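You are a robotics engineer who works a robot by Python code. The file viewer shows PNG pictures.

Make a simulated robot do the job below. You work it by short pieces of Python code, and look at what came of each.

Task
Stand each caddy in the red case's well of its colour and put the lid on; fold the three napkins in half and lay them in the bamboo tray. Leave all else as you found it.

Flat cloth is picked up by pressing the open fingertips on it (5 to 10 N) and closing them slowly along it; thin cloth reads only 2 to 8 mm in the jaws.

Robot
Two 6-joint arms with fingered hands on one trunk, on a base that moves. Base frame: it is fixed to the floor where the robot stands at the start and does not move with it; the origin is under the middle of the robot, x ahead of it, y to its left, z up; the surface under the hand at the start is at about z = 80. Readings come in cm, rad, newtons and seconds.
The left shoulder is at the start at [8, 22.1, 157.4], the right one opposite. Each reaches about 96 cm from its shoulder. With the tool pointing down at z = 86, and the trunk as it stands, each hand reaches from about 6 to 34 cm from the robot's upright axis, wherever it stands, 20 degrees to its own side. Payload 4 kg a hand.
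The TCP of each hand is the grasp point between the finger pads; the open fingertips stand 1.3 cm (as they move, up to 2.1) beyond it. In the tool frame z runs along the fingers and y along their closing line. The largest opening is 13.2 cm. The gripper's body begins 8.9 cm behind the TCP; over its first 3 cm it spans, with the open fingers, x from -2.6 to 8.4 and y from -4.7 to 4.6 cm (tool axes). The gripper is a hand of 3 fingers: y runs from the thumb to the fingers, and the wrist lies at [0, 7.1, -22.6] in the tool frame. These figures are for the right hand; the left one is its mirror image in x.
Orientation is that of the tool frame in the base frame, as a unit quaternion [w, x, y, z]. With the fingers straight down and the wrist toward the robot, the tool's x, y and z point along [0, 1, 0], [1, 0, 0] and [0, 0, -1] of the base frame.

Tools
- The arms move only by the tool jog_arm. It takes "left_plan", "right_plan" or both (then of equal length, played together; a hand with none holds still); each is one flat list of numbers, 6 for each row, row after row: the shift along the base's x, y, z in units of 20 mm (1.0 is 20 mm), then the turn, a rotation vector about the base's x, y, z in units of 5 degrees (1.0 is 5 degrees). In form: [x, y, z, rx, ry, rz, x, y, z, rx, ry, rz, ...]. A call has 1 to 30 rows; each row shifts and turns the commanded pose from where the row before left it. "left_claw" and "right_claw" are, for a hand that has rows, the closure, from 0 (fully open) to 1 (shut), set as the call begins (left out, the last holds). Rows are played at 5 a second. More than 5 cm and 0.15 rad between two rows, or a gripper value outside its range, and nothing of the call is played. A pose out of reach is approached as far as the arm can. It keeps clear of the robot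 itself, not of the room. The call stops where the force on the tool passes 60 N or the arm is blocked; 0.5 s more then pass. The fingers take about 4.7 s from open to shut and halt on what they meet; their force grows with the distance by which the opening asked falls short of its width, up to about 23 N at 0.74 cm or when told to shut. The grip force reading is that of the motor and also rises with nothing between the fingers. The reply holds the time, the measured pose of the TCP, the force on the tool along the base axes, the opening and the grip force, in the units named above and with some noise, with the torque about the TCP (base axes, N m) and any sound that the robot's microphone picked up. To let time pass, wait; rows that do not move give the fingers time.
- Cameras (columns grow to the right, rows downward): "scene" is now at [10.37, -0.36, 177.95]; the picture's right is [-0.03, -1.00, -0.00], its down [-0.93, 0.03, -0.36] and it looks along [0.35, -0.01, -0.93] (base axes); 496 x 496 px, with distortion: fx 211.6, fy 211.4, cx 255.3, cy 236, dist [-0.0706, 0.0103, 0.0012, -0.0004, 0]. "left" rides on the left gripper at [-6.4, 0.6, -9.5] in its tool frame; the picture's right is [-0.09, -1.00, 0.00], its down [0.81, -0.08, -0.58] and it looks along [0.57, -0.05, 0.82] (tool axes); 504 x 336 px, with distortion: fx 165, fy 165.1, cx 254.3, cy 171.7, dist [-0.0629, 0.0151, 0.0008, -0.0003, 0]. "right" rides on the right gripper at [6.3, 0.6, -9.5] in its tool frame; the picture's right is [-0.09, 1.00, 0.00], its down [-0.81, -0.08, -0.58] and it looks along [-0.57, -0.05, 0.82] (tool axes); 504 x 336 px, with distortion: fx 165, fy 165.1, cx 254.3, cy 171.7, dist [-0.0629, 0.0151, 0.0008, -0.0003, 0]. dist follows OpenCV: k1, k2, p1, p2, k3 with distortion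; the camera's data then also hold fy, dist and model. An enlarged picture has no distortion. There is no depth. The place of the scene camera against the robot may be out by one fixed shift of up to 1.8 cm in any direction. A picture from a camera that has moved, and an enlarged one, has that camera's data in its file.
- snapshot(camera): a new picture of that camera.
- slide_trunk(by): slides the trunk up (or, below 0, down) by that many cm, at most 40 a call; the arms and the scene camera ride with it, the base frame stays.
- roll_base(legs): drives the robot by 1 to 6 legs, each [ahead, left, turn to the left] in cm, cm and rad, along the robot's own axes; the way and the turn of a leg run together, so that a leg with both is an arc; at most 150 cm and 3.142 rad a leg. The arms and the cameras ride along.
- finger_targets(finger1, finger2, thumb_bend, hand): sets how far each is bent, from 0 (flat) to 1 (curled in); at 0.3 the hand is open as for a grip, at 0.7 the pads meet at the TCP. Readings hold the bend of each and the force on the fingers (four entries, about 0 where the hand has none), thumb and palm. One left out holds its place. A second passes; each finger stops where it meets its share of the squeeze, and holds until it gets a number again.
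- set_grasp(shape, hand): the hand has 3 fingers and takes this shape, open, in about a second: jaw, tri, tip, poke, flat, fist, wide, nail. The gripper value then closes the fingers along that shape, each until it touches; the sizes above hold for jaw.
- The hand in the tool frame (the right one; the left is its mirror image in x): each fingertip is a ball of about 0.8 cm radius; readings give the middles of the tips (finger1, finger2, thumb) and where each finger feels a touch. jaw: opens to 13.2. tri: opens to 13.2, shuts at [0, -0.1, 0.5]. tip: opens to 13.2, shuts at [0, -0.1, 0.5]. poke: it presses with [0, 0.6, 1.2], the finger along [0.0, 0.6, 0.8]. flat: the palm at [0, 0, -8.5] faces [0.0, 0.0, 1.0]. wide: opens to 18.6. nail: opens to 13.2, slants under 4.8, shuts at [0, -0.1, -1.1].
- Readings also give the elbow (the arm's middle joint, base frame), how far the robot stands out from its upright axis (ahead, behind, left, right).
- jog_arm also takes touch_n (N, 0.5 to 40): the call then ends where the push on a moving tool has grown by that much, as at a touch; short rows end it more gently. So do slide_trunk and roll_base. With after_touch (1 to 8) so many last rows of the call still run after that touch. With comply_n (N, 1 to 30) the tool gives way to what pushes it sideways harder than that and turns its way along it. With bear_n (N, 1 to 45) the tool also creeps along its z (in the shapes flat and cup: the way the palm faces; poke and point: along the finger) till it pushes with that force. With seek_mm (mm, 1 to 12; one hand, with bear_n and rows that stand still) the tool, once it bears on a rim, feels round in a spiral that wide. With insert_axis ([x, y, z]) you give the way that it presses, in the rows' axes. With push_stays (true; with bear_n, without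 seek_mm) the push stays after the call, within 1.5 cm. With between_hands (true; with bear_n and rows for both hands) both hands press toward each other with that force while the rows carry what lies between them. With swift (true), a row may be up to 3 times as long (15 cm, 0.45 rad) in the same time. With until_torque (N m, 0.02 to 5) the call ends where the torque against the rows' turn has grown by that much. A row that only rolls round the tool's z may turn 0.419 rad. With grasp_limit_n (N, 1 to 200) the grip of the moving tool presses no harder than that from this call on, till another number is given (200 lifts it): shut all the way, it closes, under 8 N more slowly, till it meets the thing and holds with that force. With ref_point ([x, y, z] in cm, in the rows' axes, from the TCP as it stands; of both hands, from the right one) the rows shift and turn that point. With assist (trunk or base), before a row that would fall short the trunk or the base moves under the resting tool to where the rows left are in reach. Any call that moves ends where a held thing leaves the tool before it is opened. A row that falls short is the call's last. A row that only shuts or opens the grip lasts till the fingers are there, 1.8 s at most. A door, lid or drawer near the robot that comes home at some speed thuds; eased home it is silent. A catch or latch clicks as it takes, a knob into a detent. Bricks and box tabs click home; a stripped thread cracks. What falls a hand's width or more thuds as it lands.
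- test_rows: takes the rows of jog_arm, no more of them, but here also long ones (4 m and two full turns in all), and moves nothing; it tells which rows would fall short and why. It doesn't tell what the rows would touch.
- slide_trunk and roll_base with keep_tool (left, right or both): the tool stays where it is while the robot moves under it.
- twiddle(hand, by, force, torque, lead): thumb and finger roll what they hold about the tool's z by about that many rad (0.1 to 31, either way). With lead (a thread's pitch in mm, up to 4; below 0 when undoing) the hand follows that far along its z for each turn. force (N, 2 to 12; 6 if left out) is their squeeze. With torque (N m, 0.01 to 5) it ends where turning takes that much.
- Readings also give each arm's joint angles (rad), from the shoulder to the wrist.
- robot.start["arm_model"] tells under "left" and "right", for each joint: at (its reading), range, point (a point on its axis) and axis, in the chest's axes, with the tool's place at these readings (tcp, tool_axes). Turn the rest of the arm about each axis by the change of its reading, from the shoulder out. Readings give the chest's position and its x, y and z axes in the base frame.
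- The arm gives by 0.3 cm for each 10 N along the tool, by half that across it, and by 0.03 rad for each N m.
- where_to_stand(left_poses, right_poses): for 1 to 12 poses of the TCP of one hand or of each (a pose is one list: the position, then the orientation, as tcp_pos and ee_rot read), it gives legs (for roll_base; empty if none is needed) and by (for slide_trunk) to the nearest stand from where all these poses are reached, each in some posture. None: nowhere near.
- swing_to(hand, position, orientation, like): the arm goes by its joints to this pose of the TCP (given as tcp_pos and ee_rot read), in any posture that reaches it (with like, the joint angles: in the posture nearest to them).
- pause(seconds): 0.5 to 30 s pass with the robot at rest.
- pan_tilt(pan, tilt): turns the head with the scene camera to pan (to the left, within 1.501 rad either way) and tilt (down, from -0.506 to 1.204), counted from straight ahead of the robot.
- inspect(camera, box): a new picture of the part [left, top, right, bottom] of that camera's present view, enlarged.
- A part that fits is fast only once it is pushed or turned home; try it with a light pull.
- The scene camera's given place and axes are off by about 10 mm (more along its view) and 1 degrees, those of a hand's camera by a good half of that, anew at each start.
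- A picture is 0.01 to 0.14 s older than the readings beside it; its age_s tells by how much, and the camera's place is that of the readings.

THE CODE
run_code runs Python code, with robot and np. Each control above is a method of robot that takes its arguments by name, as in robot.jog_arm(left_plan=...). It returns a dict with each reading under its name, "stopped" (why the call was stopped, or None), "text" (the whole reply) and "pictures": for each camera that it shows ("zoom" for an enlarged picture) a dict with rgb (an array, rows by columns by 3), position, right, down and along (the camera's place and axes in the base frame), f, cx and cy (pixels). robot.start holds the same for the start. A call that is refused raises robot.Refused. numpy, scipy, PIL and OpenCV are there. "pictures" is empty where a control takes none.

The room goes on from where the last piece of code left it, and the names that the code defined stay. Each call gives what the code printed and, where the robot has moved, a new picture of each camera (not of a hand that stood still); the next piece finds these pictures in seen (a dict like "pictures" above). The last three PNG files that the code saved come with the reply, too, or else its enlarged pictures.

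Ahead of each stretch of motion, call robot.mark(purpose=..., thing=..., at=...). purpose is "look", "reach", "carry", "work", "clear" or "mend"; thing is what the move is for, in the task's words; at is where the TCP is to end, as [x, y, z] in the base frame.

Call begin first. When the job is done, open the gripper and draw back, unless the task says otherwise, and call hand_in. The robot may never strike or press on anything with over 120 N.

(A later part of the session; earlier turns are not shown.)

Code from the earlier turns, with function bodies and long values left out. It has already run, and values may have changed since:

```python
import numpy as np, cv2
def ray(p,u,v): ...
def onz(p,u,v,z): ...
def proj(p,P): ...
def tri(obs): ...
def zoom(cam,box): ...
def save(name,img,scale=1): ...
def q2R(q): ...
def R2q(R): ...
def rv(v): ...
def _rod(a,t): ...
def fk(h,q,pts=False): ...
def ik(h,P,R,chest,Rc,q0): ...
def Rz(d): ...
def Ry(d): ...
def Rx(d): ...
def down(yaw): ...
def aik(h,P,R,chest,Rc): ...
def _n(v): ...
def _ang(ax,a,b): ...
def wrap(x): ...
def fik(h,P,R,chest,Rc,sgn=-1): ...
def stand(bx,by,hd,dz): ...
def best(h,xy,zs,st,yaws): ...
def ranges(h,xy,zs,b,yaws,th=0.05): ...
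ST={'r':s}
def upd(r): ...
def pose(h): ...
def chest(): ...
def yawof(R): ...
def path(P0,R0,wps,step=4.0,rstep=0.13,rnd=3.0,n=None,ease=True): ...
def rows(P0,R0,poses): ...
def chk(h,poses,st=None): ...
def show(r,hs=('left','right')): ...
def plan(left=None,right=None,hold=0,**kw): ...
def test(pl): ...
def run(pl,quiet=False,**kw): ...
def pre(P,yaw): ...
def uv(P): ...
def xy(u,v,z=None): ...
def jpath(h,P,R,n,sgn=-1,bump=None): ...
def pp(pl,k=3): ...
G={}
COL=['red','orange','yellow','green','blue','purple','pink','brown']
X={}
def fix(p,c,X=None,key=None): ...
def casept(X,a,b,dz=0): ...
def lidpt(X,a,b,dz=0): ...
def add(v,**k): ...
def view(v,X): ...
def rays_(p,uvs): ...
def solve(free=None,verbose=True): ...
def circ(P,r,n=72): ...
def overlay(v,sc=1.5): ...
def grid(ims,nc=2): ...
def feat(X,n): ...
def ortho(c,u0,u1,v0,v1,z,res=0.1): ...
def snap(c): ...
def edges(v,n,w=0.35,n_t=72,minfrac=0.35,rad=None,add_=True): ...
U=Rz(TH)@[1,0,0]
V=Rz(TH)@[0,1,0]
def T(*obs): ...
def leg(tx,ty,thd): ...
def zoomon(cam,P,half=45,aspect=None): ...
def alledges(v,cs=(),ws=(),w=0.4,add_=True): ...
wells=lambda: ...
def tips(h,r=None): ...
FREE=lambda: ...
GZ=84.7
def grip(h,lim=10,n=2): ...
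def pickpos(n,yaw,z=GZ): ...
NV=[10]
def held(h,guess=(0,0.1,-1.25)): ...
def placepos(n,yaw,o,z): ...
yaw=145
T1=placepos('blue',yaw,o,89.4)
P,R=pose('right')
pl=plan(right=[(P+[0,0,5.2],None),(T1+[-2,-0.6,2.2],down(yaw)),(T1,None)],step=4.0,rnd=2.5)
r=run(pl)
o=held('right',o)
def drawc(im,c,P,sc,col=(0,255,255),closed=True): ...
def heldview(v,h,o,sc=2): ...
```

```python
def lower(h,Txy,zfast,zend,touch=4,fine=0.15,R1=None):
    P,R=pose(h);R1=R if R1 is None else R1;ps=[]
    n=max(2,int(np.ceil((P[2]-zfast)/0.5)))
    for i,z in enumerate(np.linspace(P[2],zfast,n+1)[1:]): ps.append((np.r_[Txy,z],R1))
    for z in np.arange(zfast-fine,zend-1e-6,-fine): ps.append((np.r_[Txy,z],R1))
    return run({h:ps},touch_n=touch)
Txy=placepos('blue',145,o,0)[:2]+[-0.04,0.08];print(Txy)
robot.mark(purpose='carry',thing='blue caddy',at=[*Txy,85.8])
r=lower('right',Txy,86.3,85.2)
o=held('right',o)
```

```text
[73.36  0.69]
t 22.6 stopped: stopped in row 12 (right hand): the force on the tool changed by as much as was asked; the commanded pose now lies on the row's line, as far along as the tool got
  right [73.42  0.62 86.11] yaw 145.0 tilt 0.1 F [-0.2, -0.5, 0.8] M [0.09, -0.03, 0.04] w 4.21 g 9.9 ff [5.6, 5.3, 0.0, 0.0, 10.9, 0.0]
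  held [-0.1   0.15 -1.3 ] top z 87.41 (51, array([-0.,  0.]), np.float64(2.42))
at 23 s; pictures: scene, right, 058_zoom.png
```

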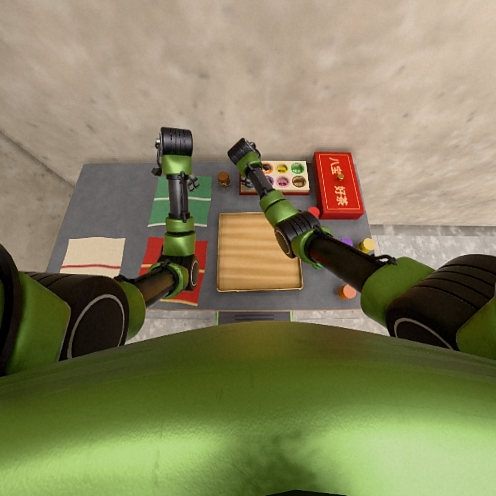

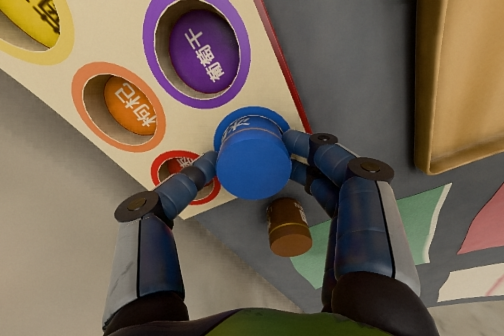

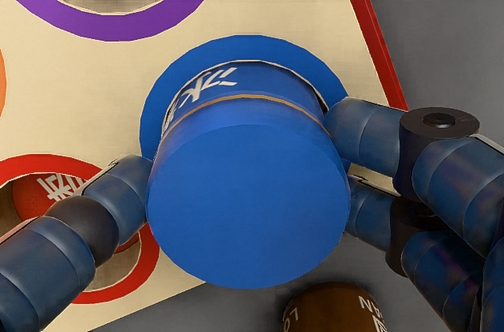

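```python
G['r5']=snap('right');c=view('r5',X);P,R=pose('right')
def ontool(c,u,v,x):
    o_,d=ray(c,u,v);o_=R.T@(o_-P);d=R.T@d;return o_+d*(x-o_[0])/d[0]
for x in (2.0,2.2): print('f1',ontool(c,323,138,x),ontool(c,370,166,x),'disc r',np.linalg.norm(ontool(c,310,137,x)-ontool(c,338,140,x))/2,np.linalg.norm(ontool(c,349,163,x)-ontool(c,393,170,x))/2)
for x in (0.9,1.1): print('th',ontool(c,136,207,x),ontool(c,178,185,x-0.9))
# floor height of an empty well
for z in (81.0,81.3,81.5,81.8):
    print(z,[np.round(np.linalg.norm(onz(view('r4',X),u,v,z)[:2]-feat(X,'w_purple')[0][:2]),2) for u,v in [(184,47),(190,68),(187,30)]])
G['r5_z']=zoom('right',[90,0,270,150])
im=cv2.resize(G['r5_z']['rgb'],None,fx=2,fy=2,interpolation=cv2.INTER_CUBIC)
for n in ('purple','orange'):
    drawc(im,view('r5_z',X),circ(np.r_[feat(X,'w_'+n)[0][:2],81.5],2.6),2)
save('a.png',im)
```

```text
f1 [ 2.    4.36 -1.29] [ 2.    5.3  -4.37] disc r 0.7661498827462472 0.8308602312067161
f1 [ 2.2   4.18 -1.71] [ 2.2   5.07 -4.64] disc r 0.7292982678023822 0.7908960649226349
th [ 0.9  -5.41 -4.69] [ 0.   -4.61 -2.07]
th [ 1.1  -5.18 -4.89] [ 0.2  -4.44 -2.33]
81.0 [np.float64(2.71), np.float64(2.65), np.float64(2.8)]
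81.3 [np.float64(2.61), np.float64(2.56), np.float64(2.71)]
81.5 [np.float64(2.54), np.float64(2.5), np.float64(2.65)]
81.8 [np.float64(2.44), np.float64(2.4), np.float64(2.56)]
at 23 s; pictures: a.png
```

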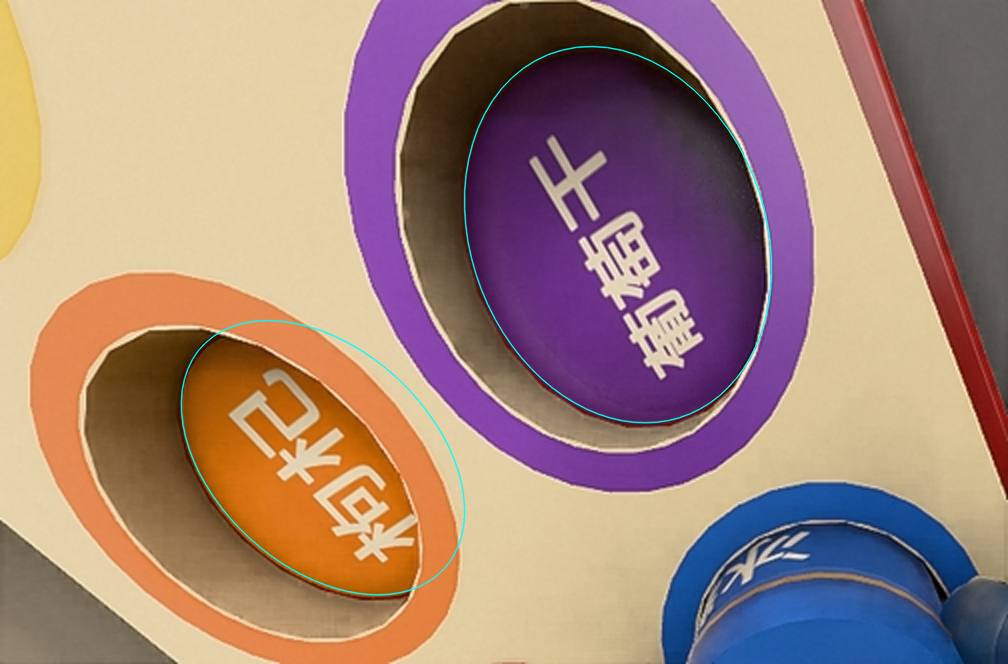

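```python
def claw(w): return float(np.clip((13.2-w)/13.1,0,1))
for n in ('orange','yellow','green','purple','pink'):
    print(n,[(y,round(float(min(fik('right',(*X['c_'+n],z),down(y),*chest())[1] for z in (84.7,90))),2)) for y in (80,90,100,110,120,130)],
      [(y,round(float(min(fik('right',(*feat(X,'w_'+n)[0][:2],z),down(y),*chest())[1] for z in (86,92))),2)) for y in (130,140,150,160,165)])
def release_to(h,n,yaw,zt=91.5,zh=89.0,w=6.8,via=()):
    P,R=pose(h);Tn=pickpos(n,yaw,zh);d=_n(np.r_[(Tn-P)[:2],0])
    pl=plan(**{h:[(np.r_[P[:2],zt-0.5],None),*via,(Tn-d*2+[0,0,1.2],down(yaw)),(Tn,None)]},step=4.0,rnd=2.0)
    pl[h]=[(P,R)]*3+pl[h];c=chk(h,pl[h]);print(c)
    assert float(c[0].split()[2])>0.02 and float(c[0].split()[-1])<0.4
    robot.mark(purpose='reach',thing=n+' caddy',at=list(Tn))
    return run(pl,**{h+'_claw':claw(w)})
def lookcad(h,n):
    NV[0]+=1;v=f'{h[0]}{NV[0]}_c';G[v]=zoomon(h,feat(X,'c_'+n)[0],55)
    e=edges(v,'c_'+n,0.45,add_=False);print('  sees',n,e);return e
r=release_to('right','orange',92)
e=lookcad('right','orange')
```

```text
orange [(80, 0.1), (90, 0.09), (100, 0.08), (110, 0.06), (120, 0.03), (130, 0.08)] [(130, -0.01), (140, 0.08), (150, 0.16), (160, 0.21), (165, 0.23)]
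yellow [(80, 0.49), (90, 0.48), (100, 0.42), (110, 0.23), (120, 0.02), (130, -0.09)] [(130, 0.17), (140, 0.25), (150, 0.31), (160, 0.22), (165, 0.11)]
green [(80, 0.12), (90, 0.23), (100, 0.21), (110, 0.19), (120, 0.17), (130, 0.16)] [(130, 0.27), (140, 0.34), (150, 0.29), (160, 0.07), (165, -0.04)]
purple [(80, 0.34), (90, 0.39), (100, 0.37), (110, 0.35), (120, 0.32), (130, 0.1)] [(130, 0.61), (140, 0.69), (150, 0.54), (160, 0.35), (165, 0.25)]
pink [(80, 0.29), (90, 0.27), (100, 0.25), (110, 0.17), (120, -0.07), (130, 0.03)] [(130, 0.64), (140, 0.58), (150, 0.4), (160, 0.2), (165, 0.1)]
('min margin 0.10 at 20/24, end 0.11, max joint step 0.19', array([ 0.65, -0.8 ,  0.  ,  2.45, -0.46, -1.12, -2.37]))
t 28.9 stopped: None
  right [ 23.73 -22.23  90.31] yaw 96.2 tilt 0.4 F [-0.1, -0.5, -0.4] M [0.09, -0.03, 0.01] w 6.71 g 0.0 ff [0.0, 0.0, 0.0, 0.0, 0.0, 0.1]
  sees orange (69, array([-0.01,  0.06]), np.float64(2.43))
at 29 s; pictures: scene, right, 064_zoom.png
```

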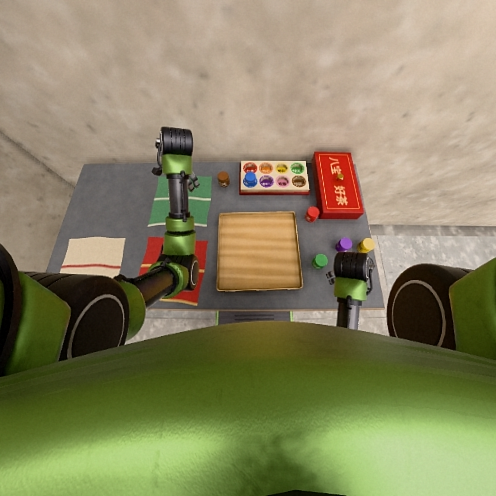

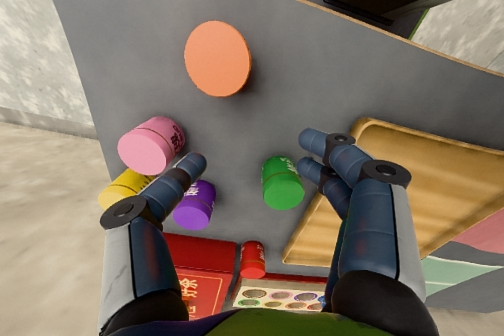

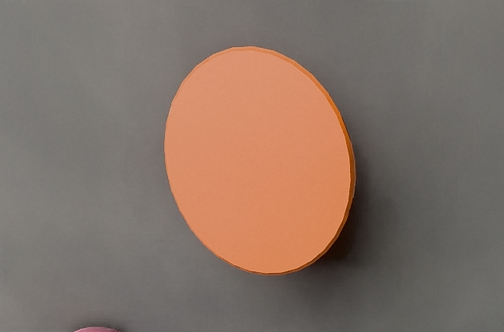

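```python
print(r['text'])
P=pickpos('orange',92)
pl=plan(right=[(P+[0,0,4.3],down(92)),(P,None)],step=2.0,rnd=1.5);print(chk('right',pl['right']))
print(robot.test_rows(right_plan=rows(*pose('right'),pl['right']))['text'])
```

```text
clock: 28.9
left_tcp_pos: [67.79, 25.9, 100.19]
left_ee_rot: [0.001, 0.875, -0.485, -0.002]
left_wrist_force: [0.5, -1.1, -0.2]
left_moment: [0.16, 0.07, 0.04]
left_width: 7.78
left_grasp_force: 0.0
left_shape: jaw
left_bend: [0.47, 0.47, 0.46]
left_finger forces: [0.0, 0.0, 0.1, 0.0, 0.1, 0.0]
left_fingertips: [[-1.22, 4.55, 0.64], [1.23, 4.64, 0.55], [0.06, -4.7, 0.53]]
left_joint angles: [-0.044, 0.258, 0.0, 1.932, -0.482, -1.655, -2.513]
left_elbow: [32.6, 29.5, 106.1]
right_tcp_pos: [23.73, -22.23, 90.31]
right_ee_rot: [-0.003, -0.054, 0.999, -0.002]
right_wrist_force: [-0.1, -0.5, -0.4]
right_moment: [0.09, -0.03, 0.01]
right_width: 6.71
right_grasp_force: 0.0
right_shape: jaw
right_bend: [0.5, 0.5, 0.5]
right_finger forces: [0.0, 0.0, 0.0, 0.0, 0.0, 0.1]
right_fingertips: [[1.25, 4.08, 0.46], [-1.22, 4.1, 0.47], [-0.04, -4.26, 0.39]]
right_joint angles: [0.159, -0.703, 0.0, 2.459, -0.625, -1.429, -2.056]
right_elbow: [-9.1, -3.0, 110.3]
right hand out of reach, approached as far as the arm can: row 21 (row 21: the arm would meet the robot's body; short by 2.7 cm and 0.035 rad)
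right joints allow a turn about the tool's z of: [0.698, 0.0]
trunk travel left (down, up): [-66.6, 17.4]
robot x, y, heading: [7.5, 12.8, -0.207]
stands out: [63.0, 29.0, 32.0, 38.0]
chest position: [7.63, 12.71, 141.35]
chest axes: [[0.9796, -0.2008, -0.0012], [0.2008, 0.9796, 0.0001], [0.0012, -0.0003, 1.0]]
head pan, tilt: [-0.028, 1.204]
('min margin 0.11 at 1/7, end 0.24, max joint step 0.14', array([ 0.63, -0.78,  0.  ,  2.32, -0.5 , -1.03, -2.29]))
right hand would fall short: row 1, 2, 3, 4, 5, 6, 7 (row 1: the arm would meet the robot's body; short by 0.4 cm and 0.0 rad; no clear posture reaches the last pose from here; it does with the base 7.1 cm ahead and 7.1 to the left; it does with the tool turned by [-0.262, 0.0, 0.0] rad about the base axes; with assist the robot looks for a place from which the rows are in reach)
right fingertips at the last pose, as now bent (base frame): [[16.4, -21.0, 84.2], [18.8, -20.9, 84.2], [17.9, -29.4, 84.3]]
at 29 s; pictures: scene
```

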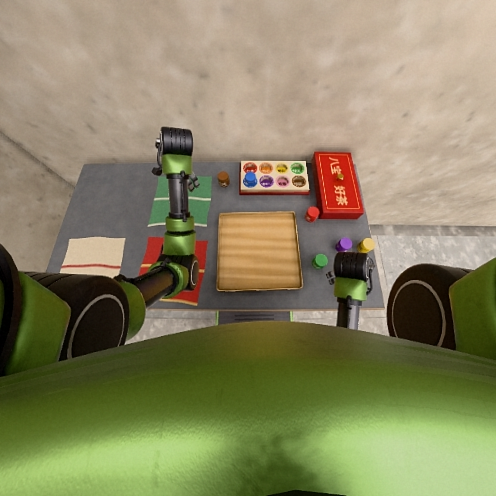

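```python
def trows(pl):
    t=robot.test_rows(**{h+'_plan':rows(*pose(h),pl[h]) for h in pl})['text']
    return 'ok' if 'every row is in reach' in t else ' | '.join(l for l in t.split('\n') if 'fingertips at' not in l)
for n in ('orange','pink','yellow'):
  for y in (20,35,50,65,80,95):
    P=pickpos(n,y)
    pl=plan(right=[(P+[0,0,4.3],down(y)),(P,None)],step=3.0,rnd=1.5)
    print(n,y,chk('right',pl['right']),trows(pl)[:150])
```

```text
orange 20 ('min margin -0.06 at 11/15, end 0.04, max joint step 0.08', array([ 0.53, -0.54,  0.  ,  2.22, -0.66, -1.97, -1.25])) right hand would fall short: row 4, 5, 6, 7, 8, 9, 10, 11, 12, 13, 14, 15 (row 4: the arm would meet the robot's body; short by 0.3 cm and 0.052 rad; 
orange 35 ('min margin 0.12 at 0/12, end 0.20, max joint step 0.08', array([ 0.49, -0.59,  0.  ,  2.24, -0.69, -1.81, -1.42])) right hand would fall short: row 3, 4, 5, 6, 7, 8, 9, 10, 11, 12 (row 3: the arm would meet the robot's body; short by 0.5 cm and 0.087 rad; the last 
orange 50 ('min margin 0.12 at 0/10, end 0.30, max joint step 0.07', array([ 0.47, -0.64,  0.  ,  2.27, -0.7 , -1.63, -1.59])) right hand would fall short: row 2, 3, 4, 5, 6, 7, 8 (row 2: the arm would meet the robot's body; short by 0.4 cm and 0.052 rad; no clear posture reac
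orange 65 ('min margin 0.12 at 0/7, end 0.27, max joint step 0.08', array([ 0.49, -0.7 ,  0.  ,  2.29, -0.68, -1.43, -1.78])) right hand would fall short: row 2, 3, 4, 5, 6, 7 (row 2: the arm would meet the robot's body; short by 1.5 cm and 0.122 rad; no clear posture reaches
orange 80 ('min margin 0.12 at 0/5, end 0.26, max joint step 0.15', array([ 0.55, -0.75,  0.  ,  2.31, -0.62, -1.21, -2.03])) right hand would fall short: row 1, 2, 3, 4 (row 1: the arm would meet the robot's body; short by 1.0 cm and 0.052 rad; no clear posture reaches the l
orange 95 ('min margin 0.11 at 1/5, end 0.24, max joint step 0.20', array([ 0.66, -0.79,  0.  ,  2.32, -0.46, -0.99, -2.38])) right hand would fall short: row 1, 2, 3, 4, 5 (row 1: the arm would meet the robot's body; short by 1.1 cm and 0.0 rad; no clear posture reaches the 
pink 20 ('min margin -0.11 at 11/15, end -0.02, max joint step 0.08', array([ 0.56, -0.21,  0.  ,  1.99, -0.7 , -2.02, -1.35])) right hand would fall short: row 3, 4, 5, 6, 7, 8, 9, 10, 11, 12, 13, 14, 15 (row 3: the arm would meet the robot's body; short by 0.9 cm and 0.105 ra
pink 35 ('min margin 0.07 at 8/12, end 0.14, max joint step 0.07', array([ 0.54, -0.26,  0.  ,  2.03, -0.72, -1.87, -1.53])) right hand would fall short: row 2, 3, 4, 5, 6, 7, 8, 9, 10 (row 2: the arm would meet the robot's body; short by 0.7 cm and 0.07 rad; another posture
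pink 50 ('min margin 0.12 at 0/10, end 0.31, max joint step 0.07', array([ 0.53, -0.31,  0.  ,  2.07, -0.7 , -1.69, -1.72])) right hand would fall short: row 2, 3, 4, 5, 6, 7, 8 (row 2: the arm would meet the robot's body; short by 1.3 cm and 0.087 rad; another posture of th
pink 65 ('min margin 0.13 at 0/7, end 0.46, max joint step 0.11', array([ 0.54, -0.36,  0.  ,  2.1 , -0.66, -1.51, -1.92])) right hand would fall short: row 1, 2, 3, 4, 5, 6, 7 (row 1: the arm would meet the robot's body; short by 0.7 cm and 0.035 rad; another posture of th
pink 80 ('min margin 0.13 at 0/7, end 0.43, max joint step 0.12', array([ 0.58, -0.4 ,  0.  ,  2.14, -0.58, -1.33, -2.15])) right hand would fall short: row 1, 2, 3, 4, 5, 6, 7 (row 1: the arm would meet the robot's body; short by 0.8 cm and 0.017 rad; another posture of th
pink 95 ('min margin 0.13 at 0/7, end 0.41, max joint step 0.14', array([ 0.63, -0.44,  0.  ,  2.16, -0.44, -1.17, -2.44])) right hand would fall short: row 1, 2, 3, 4, 5, 6 (row 1: the arm would meet the robot's body; short by 0.8 cm and 0.0 rad; the last pose is in reach 
yellow 20 ('min margin -0.11 at 11/15, end -0.02, max joint step 0.10', array([ 0.54,  0.04,  0.  ,  1.73, -0.69, -2.03, -1.33])) right hand would fall short: row 2, 3, 4, 5, 6, 7, 8, 9, 10, 11, 12, 13, 14, 15 (row 2: the arm would meet the robot's body; short by 0.6 cm and 0.035
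yellow 35 ('min margin 0.06 at 8/12, end 0.13, max joint step 0.09', array([ 0.52, -0.  ,  0.  ,  1.78, -0.72, -1.88, -1.53])) right hand would fall short: row 2, 3, 4, 5, 6, 7, 8, 9, 10 (row 2: the arm would meet the robot's body; short by 1.4 cm and 0.07 rad; another posture
yellow 50 ('min margin 0.13 at 0/10, end 0.29, max joint step 0.10', array([ 0.52, -0.05,  0.  ,  1.83, -0.71, -1.72, -1.72])) right hand would fall short: row 2, 3, 4, 5, 6, 7, 8 (row 2: the arm would meet the robot's body; short by 2.3 cm and 0.087 rad; another posture of th
yellow 65 ('min margin 0.13 at 0/10, end 0.45, max joint step 0.10', array([ 0.53, -0.1 ,  0.  ,  1.88, -0.66, -1.55, -1.93])) right hand would fall short: row 2, 3, 4, 5, 6, 7, 8, 9, 10 (row 2: the arm would meet the robot's body; short by 2.3 cm and 0.052 rad; another postur
yellow 80 ('min margin 0.13 at 0/10, end 0.62, max joint step 0.09', array([ 0.55, -0.14,  0.  ,  1.92, -0.58, -1.39, -2.16])) right hand would fall short: row 1, 2, 3, 4, 5, 6, 7, 8 (row 1: the arm would meet the robot's body; short by 0.4 cm and 0.0 rad; another posture of t
yellow 95 ('min margin 0.12 at 0/10, end 0.58, max joint step 0.09', array([ 0.59, -0.18,  0.  ,  1.96, -0.45, -1.24, -2.42])) right hand would fall short: row 1, 2, 3, 4, 5, 6, 7, 8, 9, 10 (row 1: the arm would meet the robot's body; short by 0.4 cm and 0.0 rad; another postu
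at 29 s; pictures: scene
```

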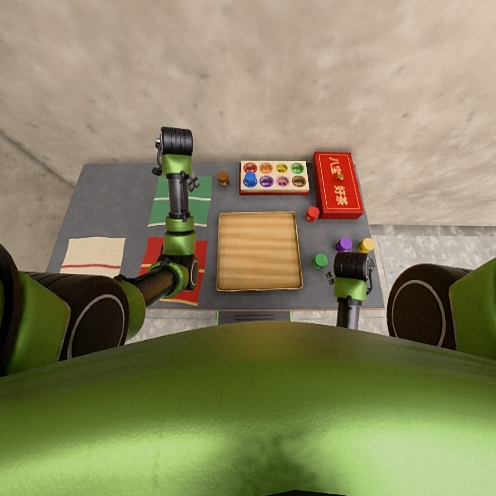

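```python
import re
def shortrows(pl):
    t=trows(pl)
    if t=='ok': return []
    return [int(x) for x in re.search(r'row ([\d, ]+)\(',t).group(1).replace(' ','').split(',') if x]
def elbow(h,P,R,st=None):
    q,m=fik(h,P,R,*(st or chest()));return fk(h,q,True)[2][3],m
P0,R0_=pose('right')
print('now',elbow('right',P0,R0_))
for y in (35,50,65,80):
    o_=[]
    for z in (84.7,86,87.5,89):
        P=pickpos('orange',y,z)
        sr=shortrows({'right':[(P0+[7,0,0],R0_),(P0+[7,-2,0],down(y)),(P+[5,0,0],down(y)),(P,down(y))]})
        o_.append((z,sr,elbow('right',P,down(y))[0].round(1).tolist()))
    print(y,o_)
```

```text
now (array([-13.07, -18.56, -31.38]), np.float64(0.11502090008656074))
35 [(84.7, [2, 3, 4], [-8.1, -13.7, -33.3]), (86, [2, 3, 4], [-8.1, -13.7, -33.3]), (87.5, [2, 3, 4], [-8.0, -13.7, -33.3]), (89, [2, 3, 4], [-7.9, -13.7, -33.4])]
50 [(84.7, [2, 3, 4], [-9.8, -13.1, -32.3]), (86, [2, 3, 4], [-9.8, -13.1, -32.3]), (87.5, [2, 3, 4], [-9.8, -13.1, -32.3]), (89, [2, 3, 4], [-9.7, -13.1, -32.3])]
65 [(84.7, [3, 4], [-11.2, -12.1, -31.2]), (86, [3, 4], [-11.3, -12.0, -31.1]), (87.5, [3, 4], [-11.3, -12.0, -31.1]), (89, [3, 4], [-11.3, -12.0, -31.1])]
80 [(84.7, [3, 4], [-11.9, -10.1, -30.1]), (86, [3, 4], [-12.0, -10.1, -30.0]), (87.5, [3, 4], [-12.1, -10.0, -29.9]), (89, [3, 4], [-12.1, -10.0, -29.9])]
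at 29 s; pictures: scene
```

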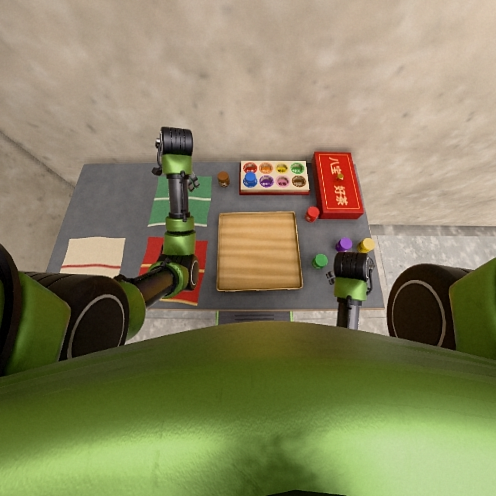

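```python
def hyp(h,P,yaw,du=0,dv=0,ddz=0,R=None):
    """would the pose be in reach if the base were shifted by du,dv and the trunk by ddz"""
    Q=np.array(P,float)-U*du-V*dv-[0,0,ddz];R=down(yaw) if R is None else R;c=chest();q1,m=fik(h,Q,R,*c)
    if q1 is None or m<0: return 'X%.2f'%m
    q0=np.array(ST['r'][h+'_joint angles']);qm=(q0+q1)/2;qm[1]=max(qm[1],0.1);ps=[]
    for a,b in ((q0,qm),(qm,q1)):
        for t in (0.34,0.67,1):
            T_,RR=fk(h,a+(b-a)*t);ps.append((c[0]+c[1]@T_,c[1]@RR))
    sr=shortrows({h:ps})
    return ('B' if 6 in sr else '')+'%.2f'%m
for dv in (-6,-8):
    print('dv',dv)
    print(' orange',[(y,z,hyp('right',pickpos('orange',y,z),y,0,dv,0)) for y in (70,90) for z in (84.7,89)])
    for n in ('pink','yellow','purple','green'):
        print(' ',n,[(y,z,hyp('right',pickpos(n,y,z),y,0,dv,-5)) for y in (95,) for z in (84.7,90)])
    st=(chest()[0]+V*dv+[0,0,-5],chest()[1])
    for n in ('orange','yellow','green','purple','pink'): print('  well',n,best('right',feat(X,'w_'+n)[0][:2],(86,91),st,range(130,166,5)))
    for n in ('red','brown'):
        print('  L',n,best('left',X['c_'+n],(84.7,91),st,range(-230,-100,5)),[(y,round(float(min(fik('left',(*feat(X,'w_'+n)[0][:2],z),down(y),*st)[1] for z in (86,91))),2)) for y in (-146,-154,-170,-190,-205)])
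```

```text
dv -6
 orange [(70, 84.7, '0.25'), (70, 89, '0.12'), (90, 84.7, '0.23'), (90, 89, '0.10')]
  pink [(95, 84.7, 'B0.22'), (95, 90, 'B0.08')]
  yellow [(95, 84.7, '0.41'), (95, 90, '0.29')]
  purple [(95, 84.7, '0.37'), (95, 90, '0.25')]
  green [(95, 84.7, '0.12'), (95, 90, 'X-0.01')]
  well orange (np.float64(0.25673817515862113), 165)
  well yellow (np.float64(0.4033770165969539), 155)
  well green (np.float64(0.4707569045844181), 140)
  well purple (np.float64(0.6324280281519314), 145)
  well pink (np.float64(0.6028899858123999), 140)
  L red (np.float64(0.5848341620682929), -195) [(-146, 0.16), (-154, 0.23), (-170, 0.36), (-190, 0.16), (-205, -0.12)]
  L brown (np.float64(0.5910187635647324), -150) [(-146, -0.21), (-154, -0.12), (-170, 0.06), (-190, 0.23), (-205, 0.27)]
dv -8
 orange [(70, 84.7, '0.24'), (70, 89, '0.12'), (90, 84.7, '0.23'), (90, 89, '0.10')]
  pink [(95, 84.7, 'B0.21'), (95, 90, 'B0.07')]
  yellow [(95, 84.7, '0.40'), (95, 90, '0.28')]
  purple [(95, 84.7, '0.35'), (95, 90, '0.22')]
  green [(95, 84.7, '0.06'), (95, 90, 'X-0.07')]
  well orange (np.float64(0.18971593964085684), 165)
  well yellow (np.float64(0.3653787475160186), 155)
  well green (np.float64(0.4707848275910436), 145)
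  well purple (np.float64(0.6370098496227055), 150)
  well pink (np.float64(0.5988591874722009), 140)
  L red (np.float64(0.5677468472644307), -195) [(-146, 0.21), (-154, 0.28), (-170, 0.41), (-190, 0.12), (-205, -0.08)]
  L brown (np.float64(0.6035453886581579), -150) [(-146, -0.09), (-154, 0.01), (-170, 0.17), (-190, 0.33), (-205, 0.23)]
at 29 s; pictures: scene
```

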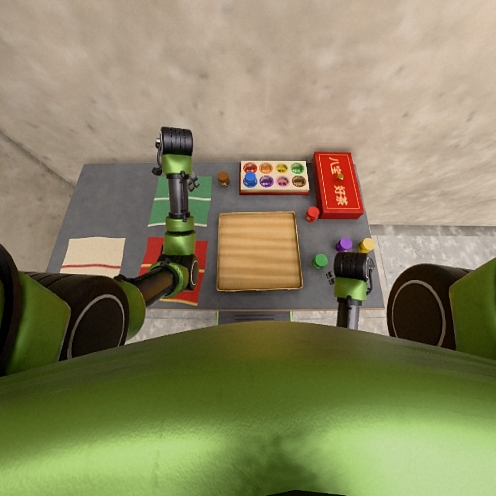

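```python
for dv,ddz in ((-6,-2),(-9,-2)):
    print('dv',dv,ddz)
    print(' orange',[(y,z,hyp('right',pickpos('orange',y,z),y,0,dv,ddz)) for y in (75,) for z in (84.7,89)])
    print(' pink',[(y,z,hyp('right',pickpos('pink',y,z),y,0,dv,ddz)) for y in (55,70,85) for z in (84.7,90)])
    print(' green',[(y,z,hyp('right',pickpos('green',y,z),y,0,dv,ddz)) for y in (120,) for z in (84.7,90)])
    st=(chest()[0]+V*dv+[0,0,ddz],chest()[1])
    for n in ('orange','yellow','green'): print('  well',n,best('right',feat(X,'w_'+n)[0][:2],(86,91),st,range(130,171,5)))
    print(elbow('right',pickpos('pink',70),down(70),st),elbow('right',pickpos('orange',75),down(75),st))
```

```text
dv -6 -2
 orange [(75, 84.7, '0.18'), (75, 89, '0.06')]
 pink [(55, 84.7, '0.20'), (55, 90, '0.08'), (70, 84.7, 'B0.35'), (70, 90, 'B0.21'), (85, 84.7, 'B0.32'), (85, 90, 'B0.18')]
 green [(120, 84.7, '0.29'), (120, 90, '0.15')]
  well orange (np.float64(0.15153323880345226), 170)
  well yellow (np.float64(0.3117782393238485), 160)
  well green (np.float64(0.39808813566035806), 150)
(array([ -4.33, -18.09, -35.53]), np.float64(0.34727924052947357)) (array([-16.36, -22.09, -29.16]), np.float64(0.18447621817536364))
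dv -9 -2
 orange [(75, 84.7, '0.19'), (75, 89, '0.06')]
 pink [(55, 84.7, '0.12'), (55, 90, '0.00'), (70, 84.7, '0.30'), (70, 90, '0.18'), (85, 84.7, '0.30'), (85, 90, '0.16')]
 green [(120, 84.7, '0.32'), (120, 90, '0.18')]
  well orange (np.float64(0.053205404346854834), 170)
  well yellow (np.float64(0.25936727130690257), 165)
  well green (np.float64(0.3532889486341432), 150)
(array([ -5.5 , -19.6 , -35.26]), np.float64(0.30190156531093226)) (array([-14.99, -28.61, -29.48]), np.float64(0.18872864922629118))
at 29 s; pictures: scene
```

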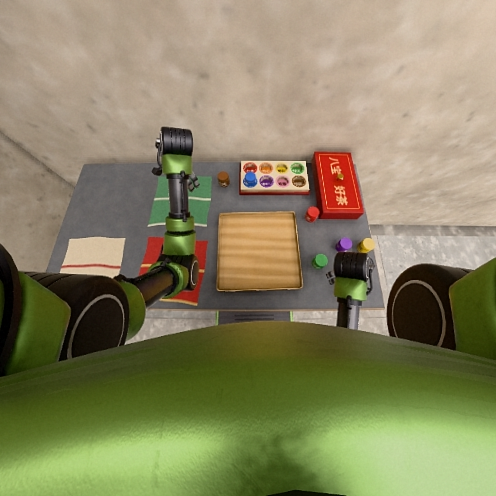

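```python
robot.mark(purpose='reach',thing='orange caddy',at=list(pickpos('orange',85)))
r=upd(robot.roll_base(legs=[[0,-8.5,0]],keep_tool='right'));show(r);print(r['robot x, y, heading'],uv(np.array(r['robot x, y, heading'][:2])))
e=lookcad('right','orange')
G['l6_case']=zoomon('left',wells(),25);alledges('l6_case',['brown'],COL,add_=False)
G['s6_case']=zoomon('scene',wells(),15);alledges('s6_case',['brown'],COL,add_=False)
P=pickpos('orange',85)
pl=plan(right=[(P+[0,0,4.0],down(85)),(P,None)],step=2.5,rnd=1.2);print(chk('right',pl['right']),trows(pl))
```

```text
t 31.4 stopped: None
  left [ 66.09  17.73 100.2 ] yaw -148.0 tilt 0.2 F [0.4, -0.3, -1.1] M [0.06, 0.03, 0.02] w 7.78 g 0.1 ff [0.0, 0.0, 0.0, 0.1, 0.0, 0.1]
  right [ 23.8  -22.12  90.28] yaw 96.2 tilt 0.5 F [-0.1, -0.1, -0.2] M [-0.03, -0.05, 0.02] w 6.71 g 0.1 ff [0.0, 0.0, 0.1, 0.1, 0.0, 0.1]
[6.11, 4.61, -0.198] [5.06 5.74]
  sees orange (68, array([-0.  ,  0.02]), np.float64(2.42))
l6_case w_red:63,[ 0.04 -0.04],3.33 w_orange:69,[ 0.05 -0.04],3.34 w_yellow:72,[ 0.06 -0.06],3.34 w_green:71,[ 0.08 -0.06],3.31 w_blue:51,[ 0.05 -0.06],3.34 w_purple:56,[ 0.05 -0.06],3.32 w_pink:70,[ 0.07 -0.08],3.34 w_brown:71,[ 0.07 -0.07],3.32
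s6_case w_red:59,[ 0.04 -0.05],3.33 w_orange:72,[ 0.07 -0.05],3.34 w_yellow:72,[ 0.1  -0.05],3.34 w_green:72,[ 0.12 -0.04],3.33 w_blue:53,[ 0.04 -0.07],3.33 w_purple:72,[ 0.06 -0.07],3.33 w_pink:72,[ 0.09 -0.07],3.34 w_brown:72,[ 0.12 -0.06],3.33
('min margin 0.12 at 2/6, end 0.24, max joint step 0.07', array([-0.25, -0.81,  0.  ,  2.33, -0.69, -1.62, -1.43])) ok
at 31 s; pictures: scene, left, 150_zoom.png, 152_zoom.png, 154_zoom.png
```

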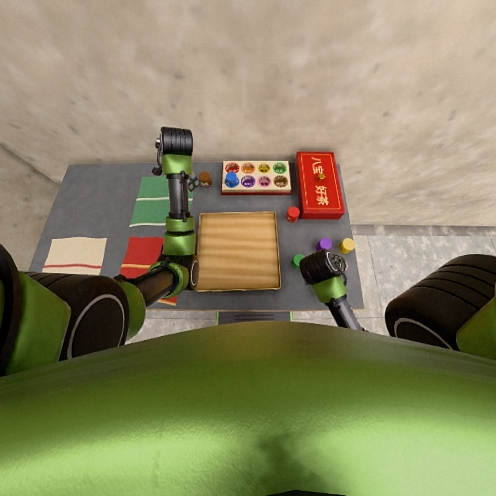

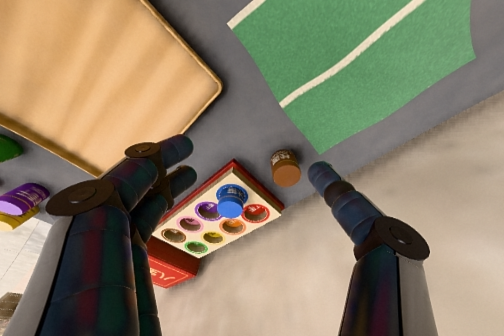

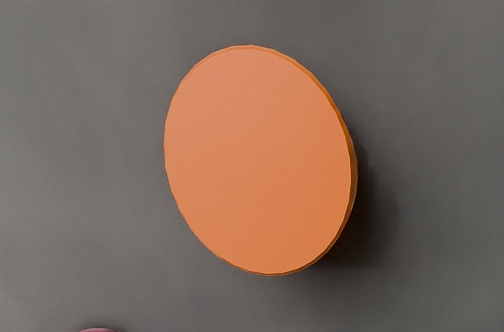

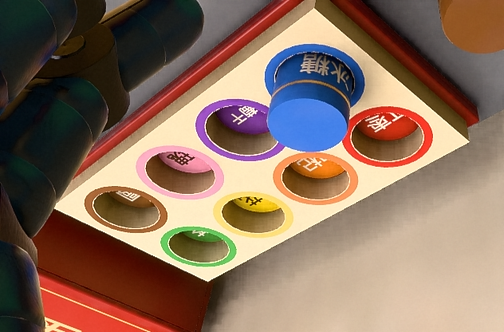

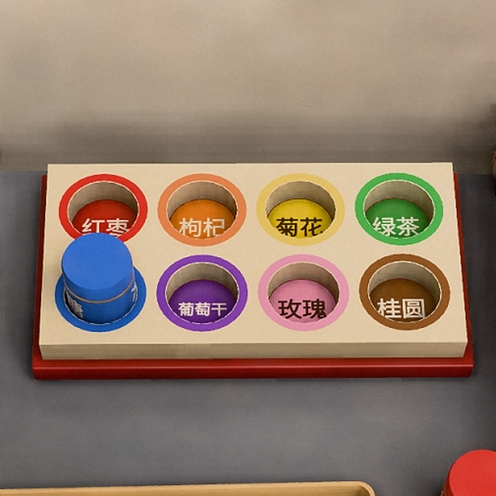

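```python
def safe(pl,**kw):
    t=trows(pl)
    for h in pl: print('  plan',h,len(pl[h]),chk(h,pl[h])[0])
    assert t=='ok',t
    r=run(pl,**kw)
    for l in r['text'].split('\n'):
        if 'out of reach' in l or 'sound' in l or 'heard' in l: print('  !!',l)
    return r
r=safe(pl)
r=grip('right');assert 3.9<r['right_width']<4.6
o=held('right')
def carry(h,n,yaw,o,zh=89.4,z1=90.6,zt=93.0,via=None):
    T1=placepos(n,yaw,o,zh);P,R=pose(h);d=_n(np.r_[(T1-P)[:2],0])
    w=[(np.r_[P[:2],z1],None)]+(via or [])+[(np.r_[(P+d*7)[:2],zt],None),(np.r_[(T1-d*1.5)[:2],max(zt,zh)],down(yaw))]
    w+=[(T1,None)]
    robot.mark(purpose='carry',thing=n+' caddy',at=list(T1))
    return safe(plan(**{h:w},step=4.0,rnd=2.0))
r=carry('right','orange',160,o,zh=93.4,z1=90.2)
r=upd(robot.slide_trunk(by=-4));show(r)
def aim(h,n,o):
    o=held(h,o);NV[0]+=1;v=f'{h[0]}{NV[0]}_w';G[v]=zoom(h,[130,50,380,217]);es=[]
    for m in COL:
        e=edges(v,'w_'+m,0.3,add_=False,minfrac=0.3)
        if e and abs(e[2]-3.33)<0.04: es.append((m,e[1]))
    print('  wells',es);d=np.median([e[1] for e in es],0) if es else np.zeros(2)
    P,R=pose(h);Txy=feat(X,'w_'+n)[0][:2]+d-(R@o)[:2];print('  aim',Txy,'corr',Txy-P[:2]);return Txy,o,v
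Txy,o,v=aim('right','orange',o)
save('a.png',heldview(v,'right',o,1.5))
```

```text
plan right 6 min margin 0.12 at 2/6, end 0.24, max joint step 0.07
t 33.1 stopped: None
  right [ 17.73 -25.12  84.7 ] yaw 85.1 tilt 0.3 F [-0.5, 0.0, -0.1] M [0.0, -0.08, 0.04] w 6.71 g 0.1 ff [0.0, 0.0, 0.0, 0.1, 0.0, 0.0]
t 34.9 stopped: None
  right [ 17.7  -25.13  84.68] yaw 85.1 tilt 0.3 F [-0.2, -0.3, 0.0] M [0.02, -0.04, 0.03] w 4.36 g 10.1 ff [4.3, 4.5, 0.1, 0.0, 8.7, 0.1]
  tips [[1.22, 2.93, 0.54], [-1.2, 3.03, 0.5], [-0.01, -2.99, 0.46]]
  held [-0.1   0.12 -1.17] top z 85.85 (55, array([0.01, 0.  ]), np.float64(2.41))
  plan right 22 min margin 0.04 at 5/22, end 0.23, max joint step 0.17
t 40.5 stopped: None
  right [79.25 -8.01 93.37] yaw 160.1 tilt 0.4 F [-0.5, -0.3, -1.0] M [0.03, -0.12, 0.01] w 4.36 g 9.9 ff [4.4, 4.6, 0.0, 0.1, 8.9, 0.0]
t 41.7 stopped: None
  left [66.11 17.8  96.25] yaw -148.0 tilt 0.2 F [1.1, -1.0, -0.3] M [0.16, 0.18, 0.06] w 7.78 g 0.0 ff [0.0, 0.0, 0.0, 0.0, 0.0, 0.0]
  right [79.25 -8.09 89.42] yaw 160.1 tilt 0.4 F [-0.1, -0.2, -0.8] M [0.03, -0.03, 0.03] w 4.36 g 9.3 ff [4.3, 4.5, 0.1, 0.1, 8.9, 0.0]
  held [-0.1   0.16 -1.16] top z 90.58 (46, array([0.01, 0.  ]), np.float64(2.41))
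  wells [('red', array([-0.  ,  0.02])), ('orange', array([0.01, 0.01])), ('yellow', array([0.02, 0.03])), ('purple', array([0.02, 0.01]))]
  aim [79.23 -8.08] corr [-0.02  0.01]
at 42 s; pictures: scene, right, left, a.png
```

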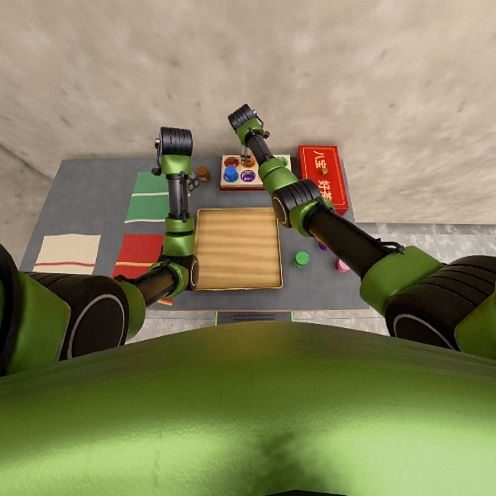

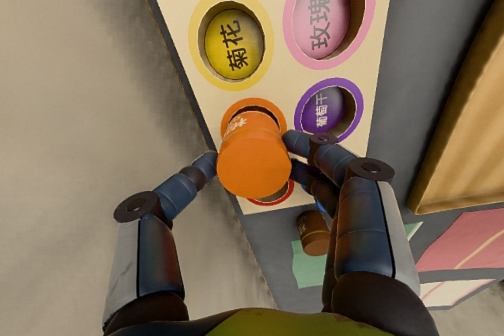

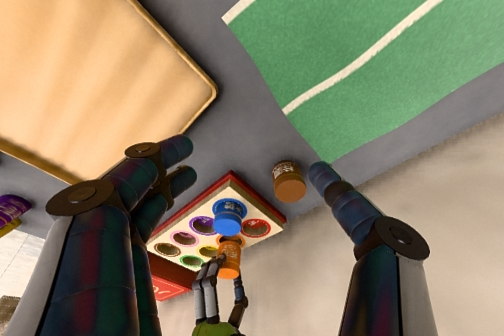

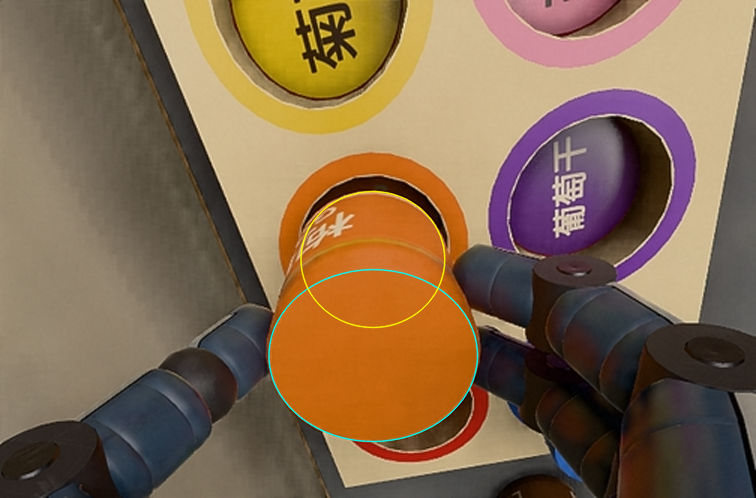

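```python
c=fix(G['s1'],'s',X,'off0')
print('wall',[uv(onz(c,a,b,0)) for a,b in [(352,244),(400,253),(440,261)]],'far edge',uv(onz(c,123,151,80)),uv(onz(c,348,190,80)))
def seat(h,n,Txy,o):
    zc=87.4+o[2]
    robot.mark(purpose='carry',thing=n+' caddy',at=[*Txy,zc])
    r=lower(h,Txy,zc+0.35,zc-0.6);o2=held(h,o);top=pose(h)[0][2]-o2[2]
    assert abs(top-87.4)<0.25,top
    return r
r=seat('right','orange',Txy,o)
def release_to(h,n,yaw,zt=91.5,zh=89.0,w=6.8,via=(),go=True):
    P,R=pose(h);Tn=pickpos(n,yaw,zh);d=_n(np.r_[(Tn-P)[:2],0])
    pl=plan(**{h:[(np.r_[P[:2],zt-0.5],None),*via,(Tn-d*2+[0,0,1.2],down(yaw)),(Tn,None)]},step=4.0,rnd=2.0)
    pl[h]=[(P,R)]*3+pl[h]
    if not go: print(chk(h,pl[h]),trows(pl));return pl
    robot.mark(purpose='reach',thing=n+' caddy',at=list(Tn))
    return safe(pl,**{h+'_claw':claw(w)})
via=[(np.array([58,-14,92.]),down(135)),(np.array([42,-27,91.5]),down(105))]
pl=release_to('right','yellow',85,via=via,go=False)
```

```text
wall [array([ 86.84, -74.72]), array([  86.68, -120.19]), array([  86.12, -159.22])] far edge [ 87.27 100.25] [ 84.67 -37.55]
t 44.7 stopped: stopped in row 12 (right hand): the force on the tool changed by as much as was asked; the commanded pose now lies on the row's line, as far along as the tool got
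  right [79.26 -8.05 86.17] yaw 160.1 tilt 0.4 F [-0.1, -0.7, 1.7] M [0.1, -0.02, 0.03] w 4.36 g 10.2 ff [5.1, 5.0, 0.0, 0.0, 10.2, 0.1]
  held [-0.1   0.16 -1.23] top z 87.39 (51, array([-0.01,  0.  ]), np.float64(2.42))
('min margin 0.14 at 0/23, end 0.34, max joint step 0.21', array([ 0.31, -0.2 ,  0.  ,  2.23, -0.63, -1.67, -2.18])) ok
at 45 s; pictures: scene, right, 168_zoom.png
```

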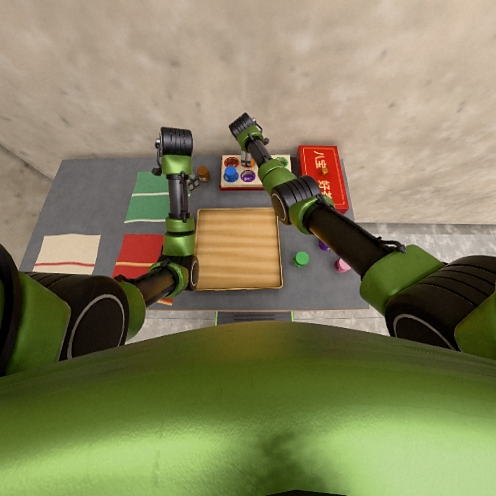

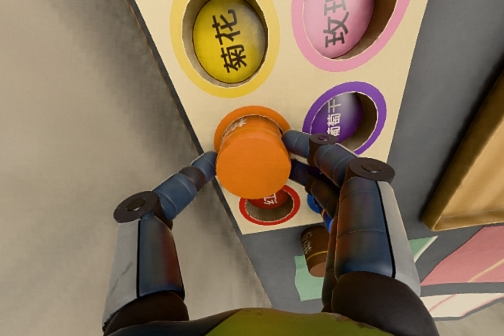

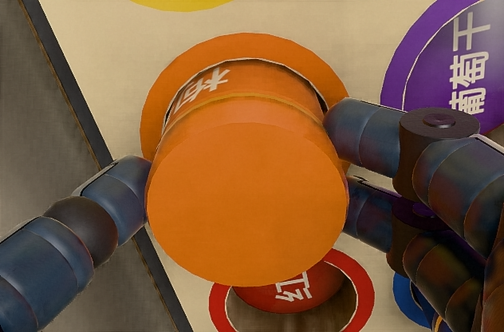

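```python
c=view('r0',X)
print([uv(onz(c,a,b,0)) for a,b in [(274,178),(262,235),(253,275)]])
c=view('r0_lid',X)
print([uv(onz(c,a,b,0)) for a,b in [(210,228),(192,320)]])
c=view('r1',X);print([uv(onz(c,a,b,0)) for a,b in [(137,102),(5,5)]])
G['r7']=snap('right');c=view('r7',X)
print('far edge',[uv(onz(c,a,b,80)) for a,b in [(131,2),(185,110)]])
print('lid',[uv(feat(X,'l_'+k)[0]) for k in ('FL','FR','NL','NR')])
G['s7_w']=zoom('scene',[340,200,440,260]);G['l7']=snap('left')
save('a.png',grid([cv2.resize(G['r0']['rgb'][150:336,150:400],None,fx=3,fy=3,interpolation=cv2.INTER_CUBIC),G['s7_w']['rgb']]))
G['r7_w']=zoom('right',[100,0,260,200]);save('b.png',G['r7_w']['rgb'],1.8)
```

```text
[array([  86.14, -100.43]), array([  87.41, -176.95]), array([  88.47, -274.6 ])]
[array([ 86.82, -99.16]), array([  90.16, -212.57])]
[array([ 84.81, -71.6 ]), array([  75.63, -136.59])]
far edge [array([85.33, -3.57]), array([84.97,  4.46])]
lid [array([ 85.77, -14.89]), array([ 85.69, -32.23]), array([ 53.72, -14.75]), array([ 53.65, -32.09])]
at 45 s; pictures: a.png, b.png
```

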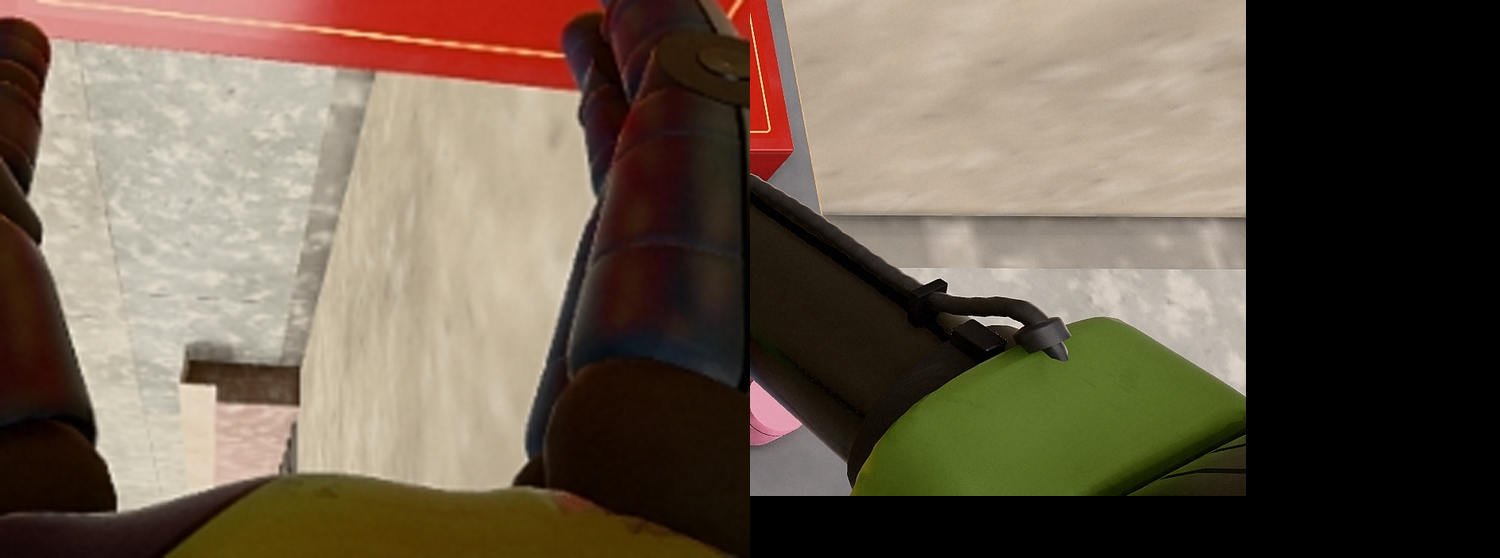

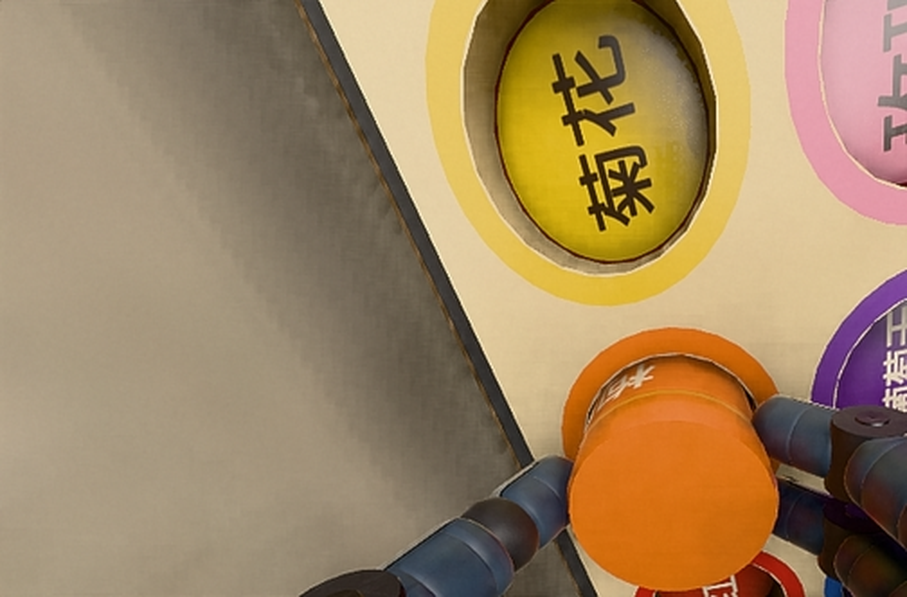

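```python
r=release_to('right','yellow',85,via=via,w=5.5)
e=lookcad('right','yellow')
def pick(h,n,yaw,e,w=6.8):
    assert e and np.linalg.norm(e[1])<0.45,e
    P=pickpos(n,yaw)+np.r_[e[1],0];P0=pose(h)[0]
    robot.mark(purpose='reach',thing=n+' caddy',at=list(P))
    r=safe(plan(**{h:[(np.r_[P[:2],P0[2]-0.8],down(yaw)),(P,None)]},step=1.3,rnd=0.8),**{h+'_claw':claw(w)})
    r=grip(h);assert 3.9<r[h+'_width']<4.6
    return held(h)
o=pick('right','yellow',85,e)
r=carry('right','yellow',150,o,z1=91.5)
Txy,o,v=aim('right','yellow',o)
save('a.png',heldview(v,'right',o,1.5))
```

```text
plan right 23 min margin 0.14 at 0/23, end 0.34, max joint step 0.21
t 51.1 stopped: None
  right [ 33.24 -39.6   89.01] yaw 85.0 tilt 0.3 F [-0.5, 0.0, 0.0] M [0.0, -0.1, 0.03] w 5.38 g 0.1 ff [0.1, 0.1, 0.0, 0.0, 0.0, 0.1]
  sees yellow (45, array([0.01, 0.01]), np.float64(2.43))
  plan right 5 min margin 0.35 at 0/5, end 0.44, max joint step 0.03
t 52.5 stopped: None
  right [ 33.3  -39.53  84.71] yaw 85.0 tilt 0.4 F [0.1, -0.4, 0.2] M [0.08, -0.01, 0.01] w 6.62 g 0.0 ff [0.0, 0.1, 0.0, 0.0, 0.0, 0.0]
t 54.3 stopped: None
  right [ 33.3  -39.54  84.7 ] yaw 85.0 tilt 0.4 F [0.2, -0.3, 0.0] M [0.04, 0.01, 0.02] w 4.36 g 10.0 ff [4.3, 4.4, 0.0, 0.0, 9.1, 0.0]
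  tips [[1.18, 3.0, 0.47], [-1.26, 3.05, 0.57], [0.05, -2.95, 0.38]]
  held [-0.04  0.13 -1.17] top z 85.87 (58, array([-0., -0.]), np.float64(2.42))
  plan right 19 min margin 0.14 at 5/19, end 0.42, max joint step 0.15
t 59.3 stopped: None
  right [ 77.73 -15.39  89.39] yaw 149.7 tilt 0.4 F [-0.4, -0.1, -1.0] M [0.01, -0.1, 0.02] w 4.36 g 10.0 ff [4.5, 4.6, 0.0, 0.0, 8.9, 0.0]
  held [-0.12  0.21 -1.12] top z 90.51 (49, array([-0.01,  0.  ]), np.float64(2.41))
  wells [('yellow', array([0.03, 0.03])), ('green', array([0.03, 0.04])), ('pink', array([0.04, 0.01]))]
  aim [ 77.75 -15.37] corr [0.02 0.02]
at 59 s; pictures: scene, right, a.png
```

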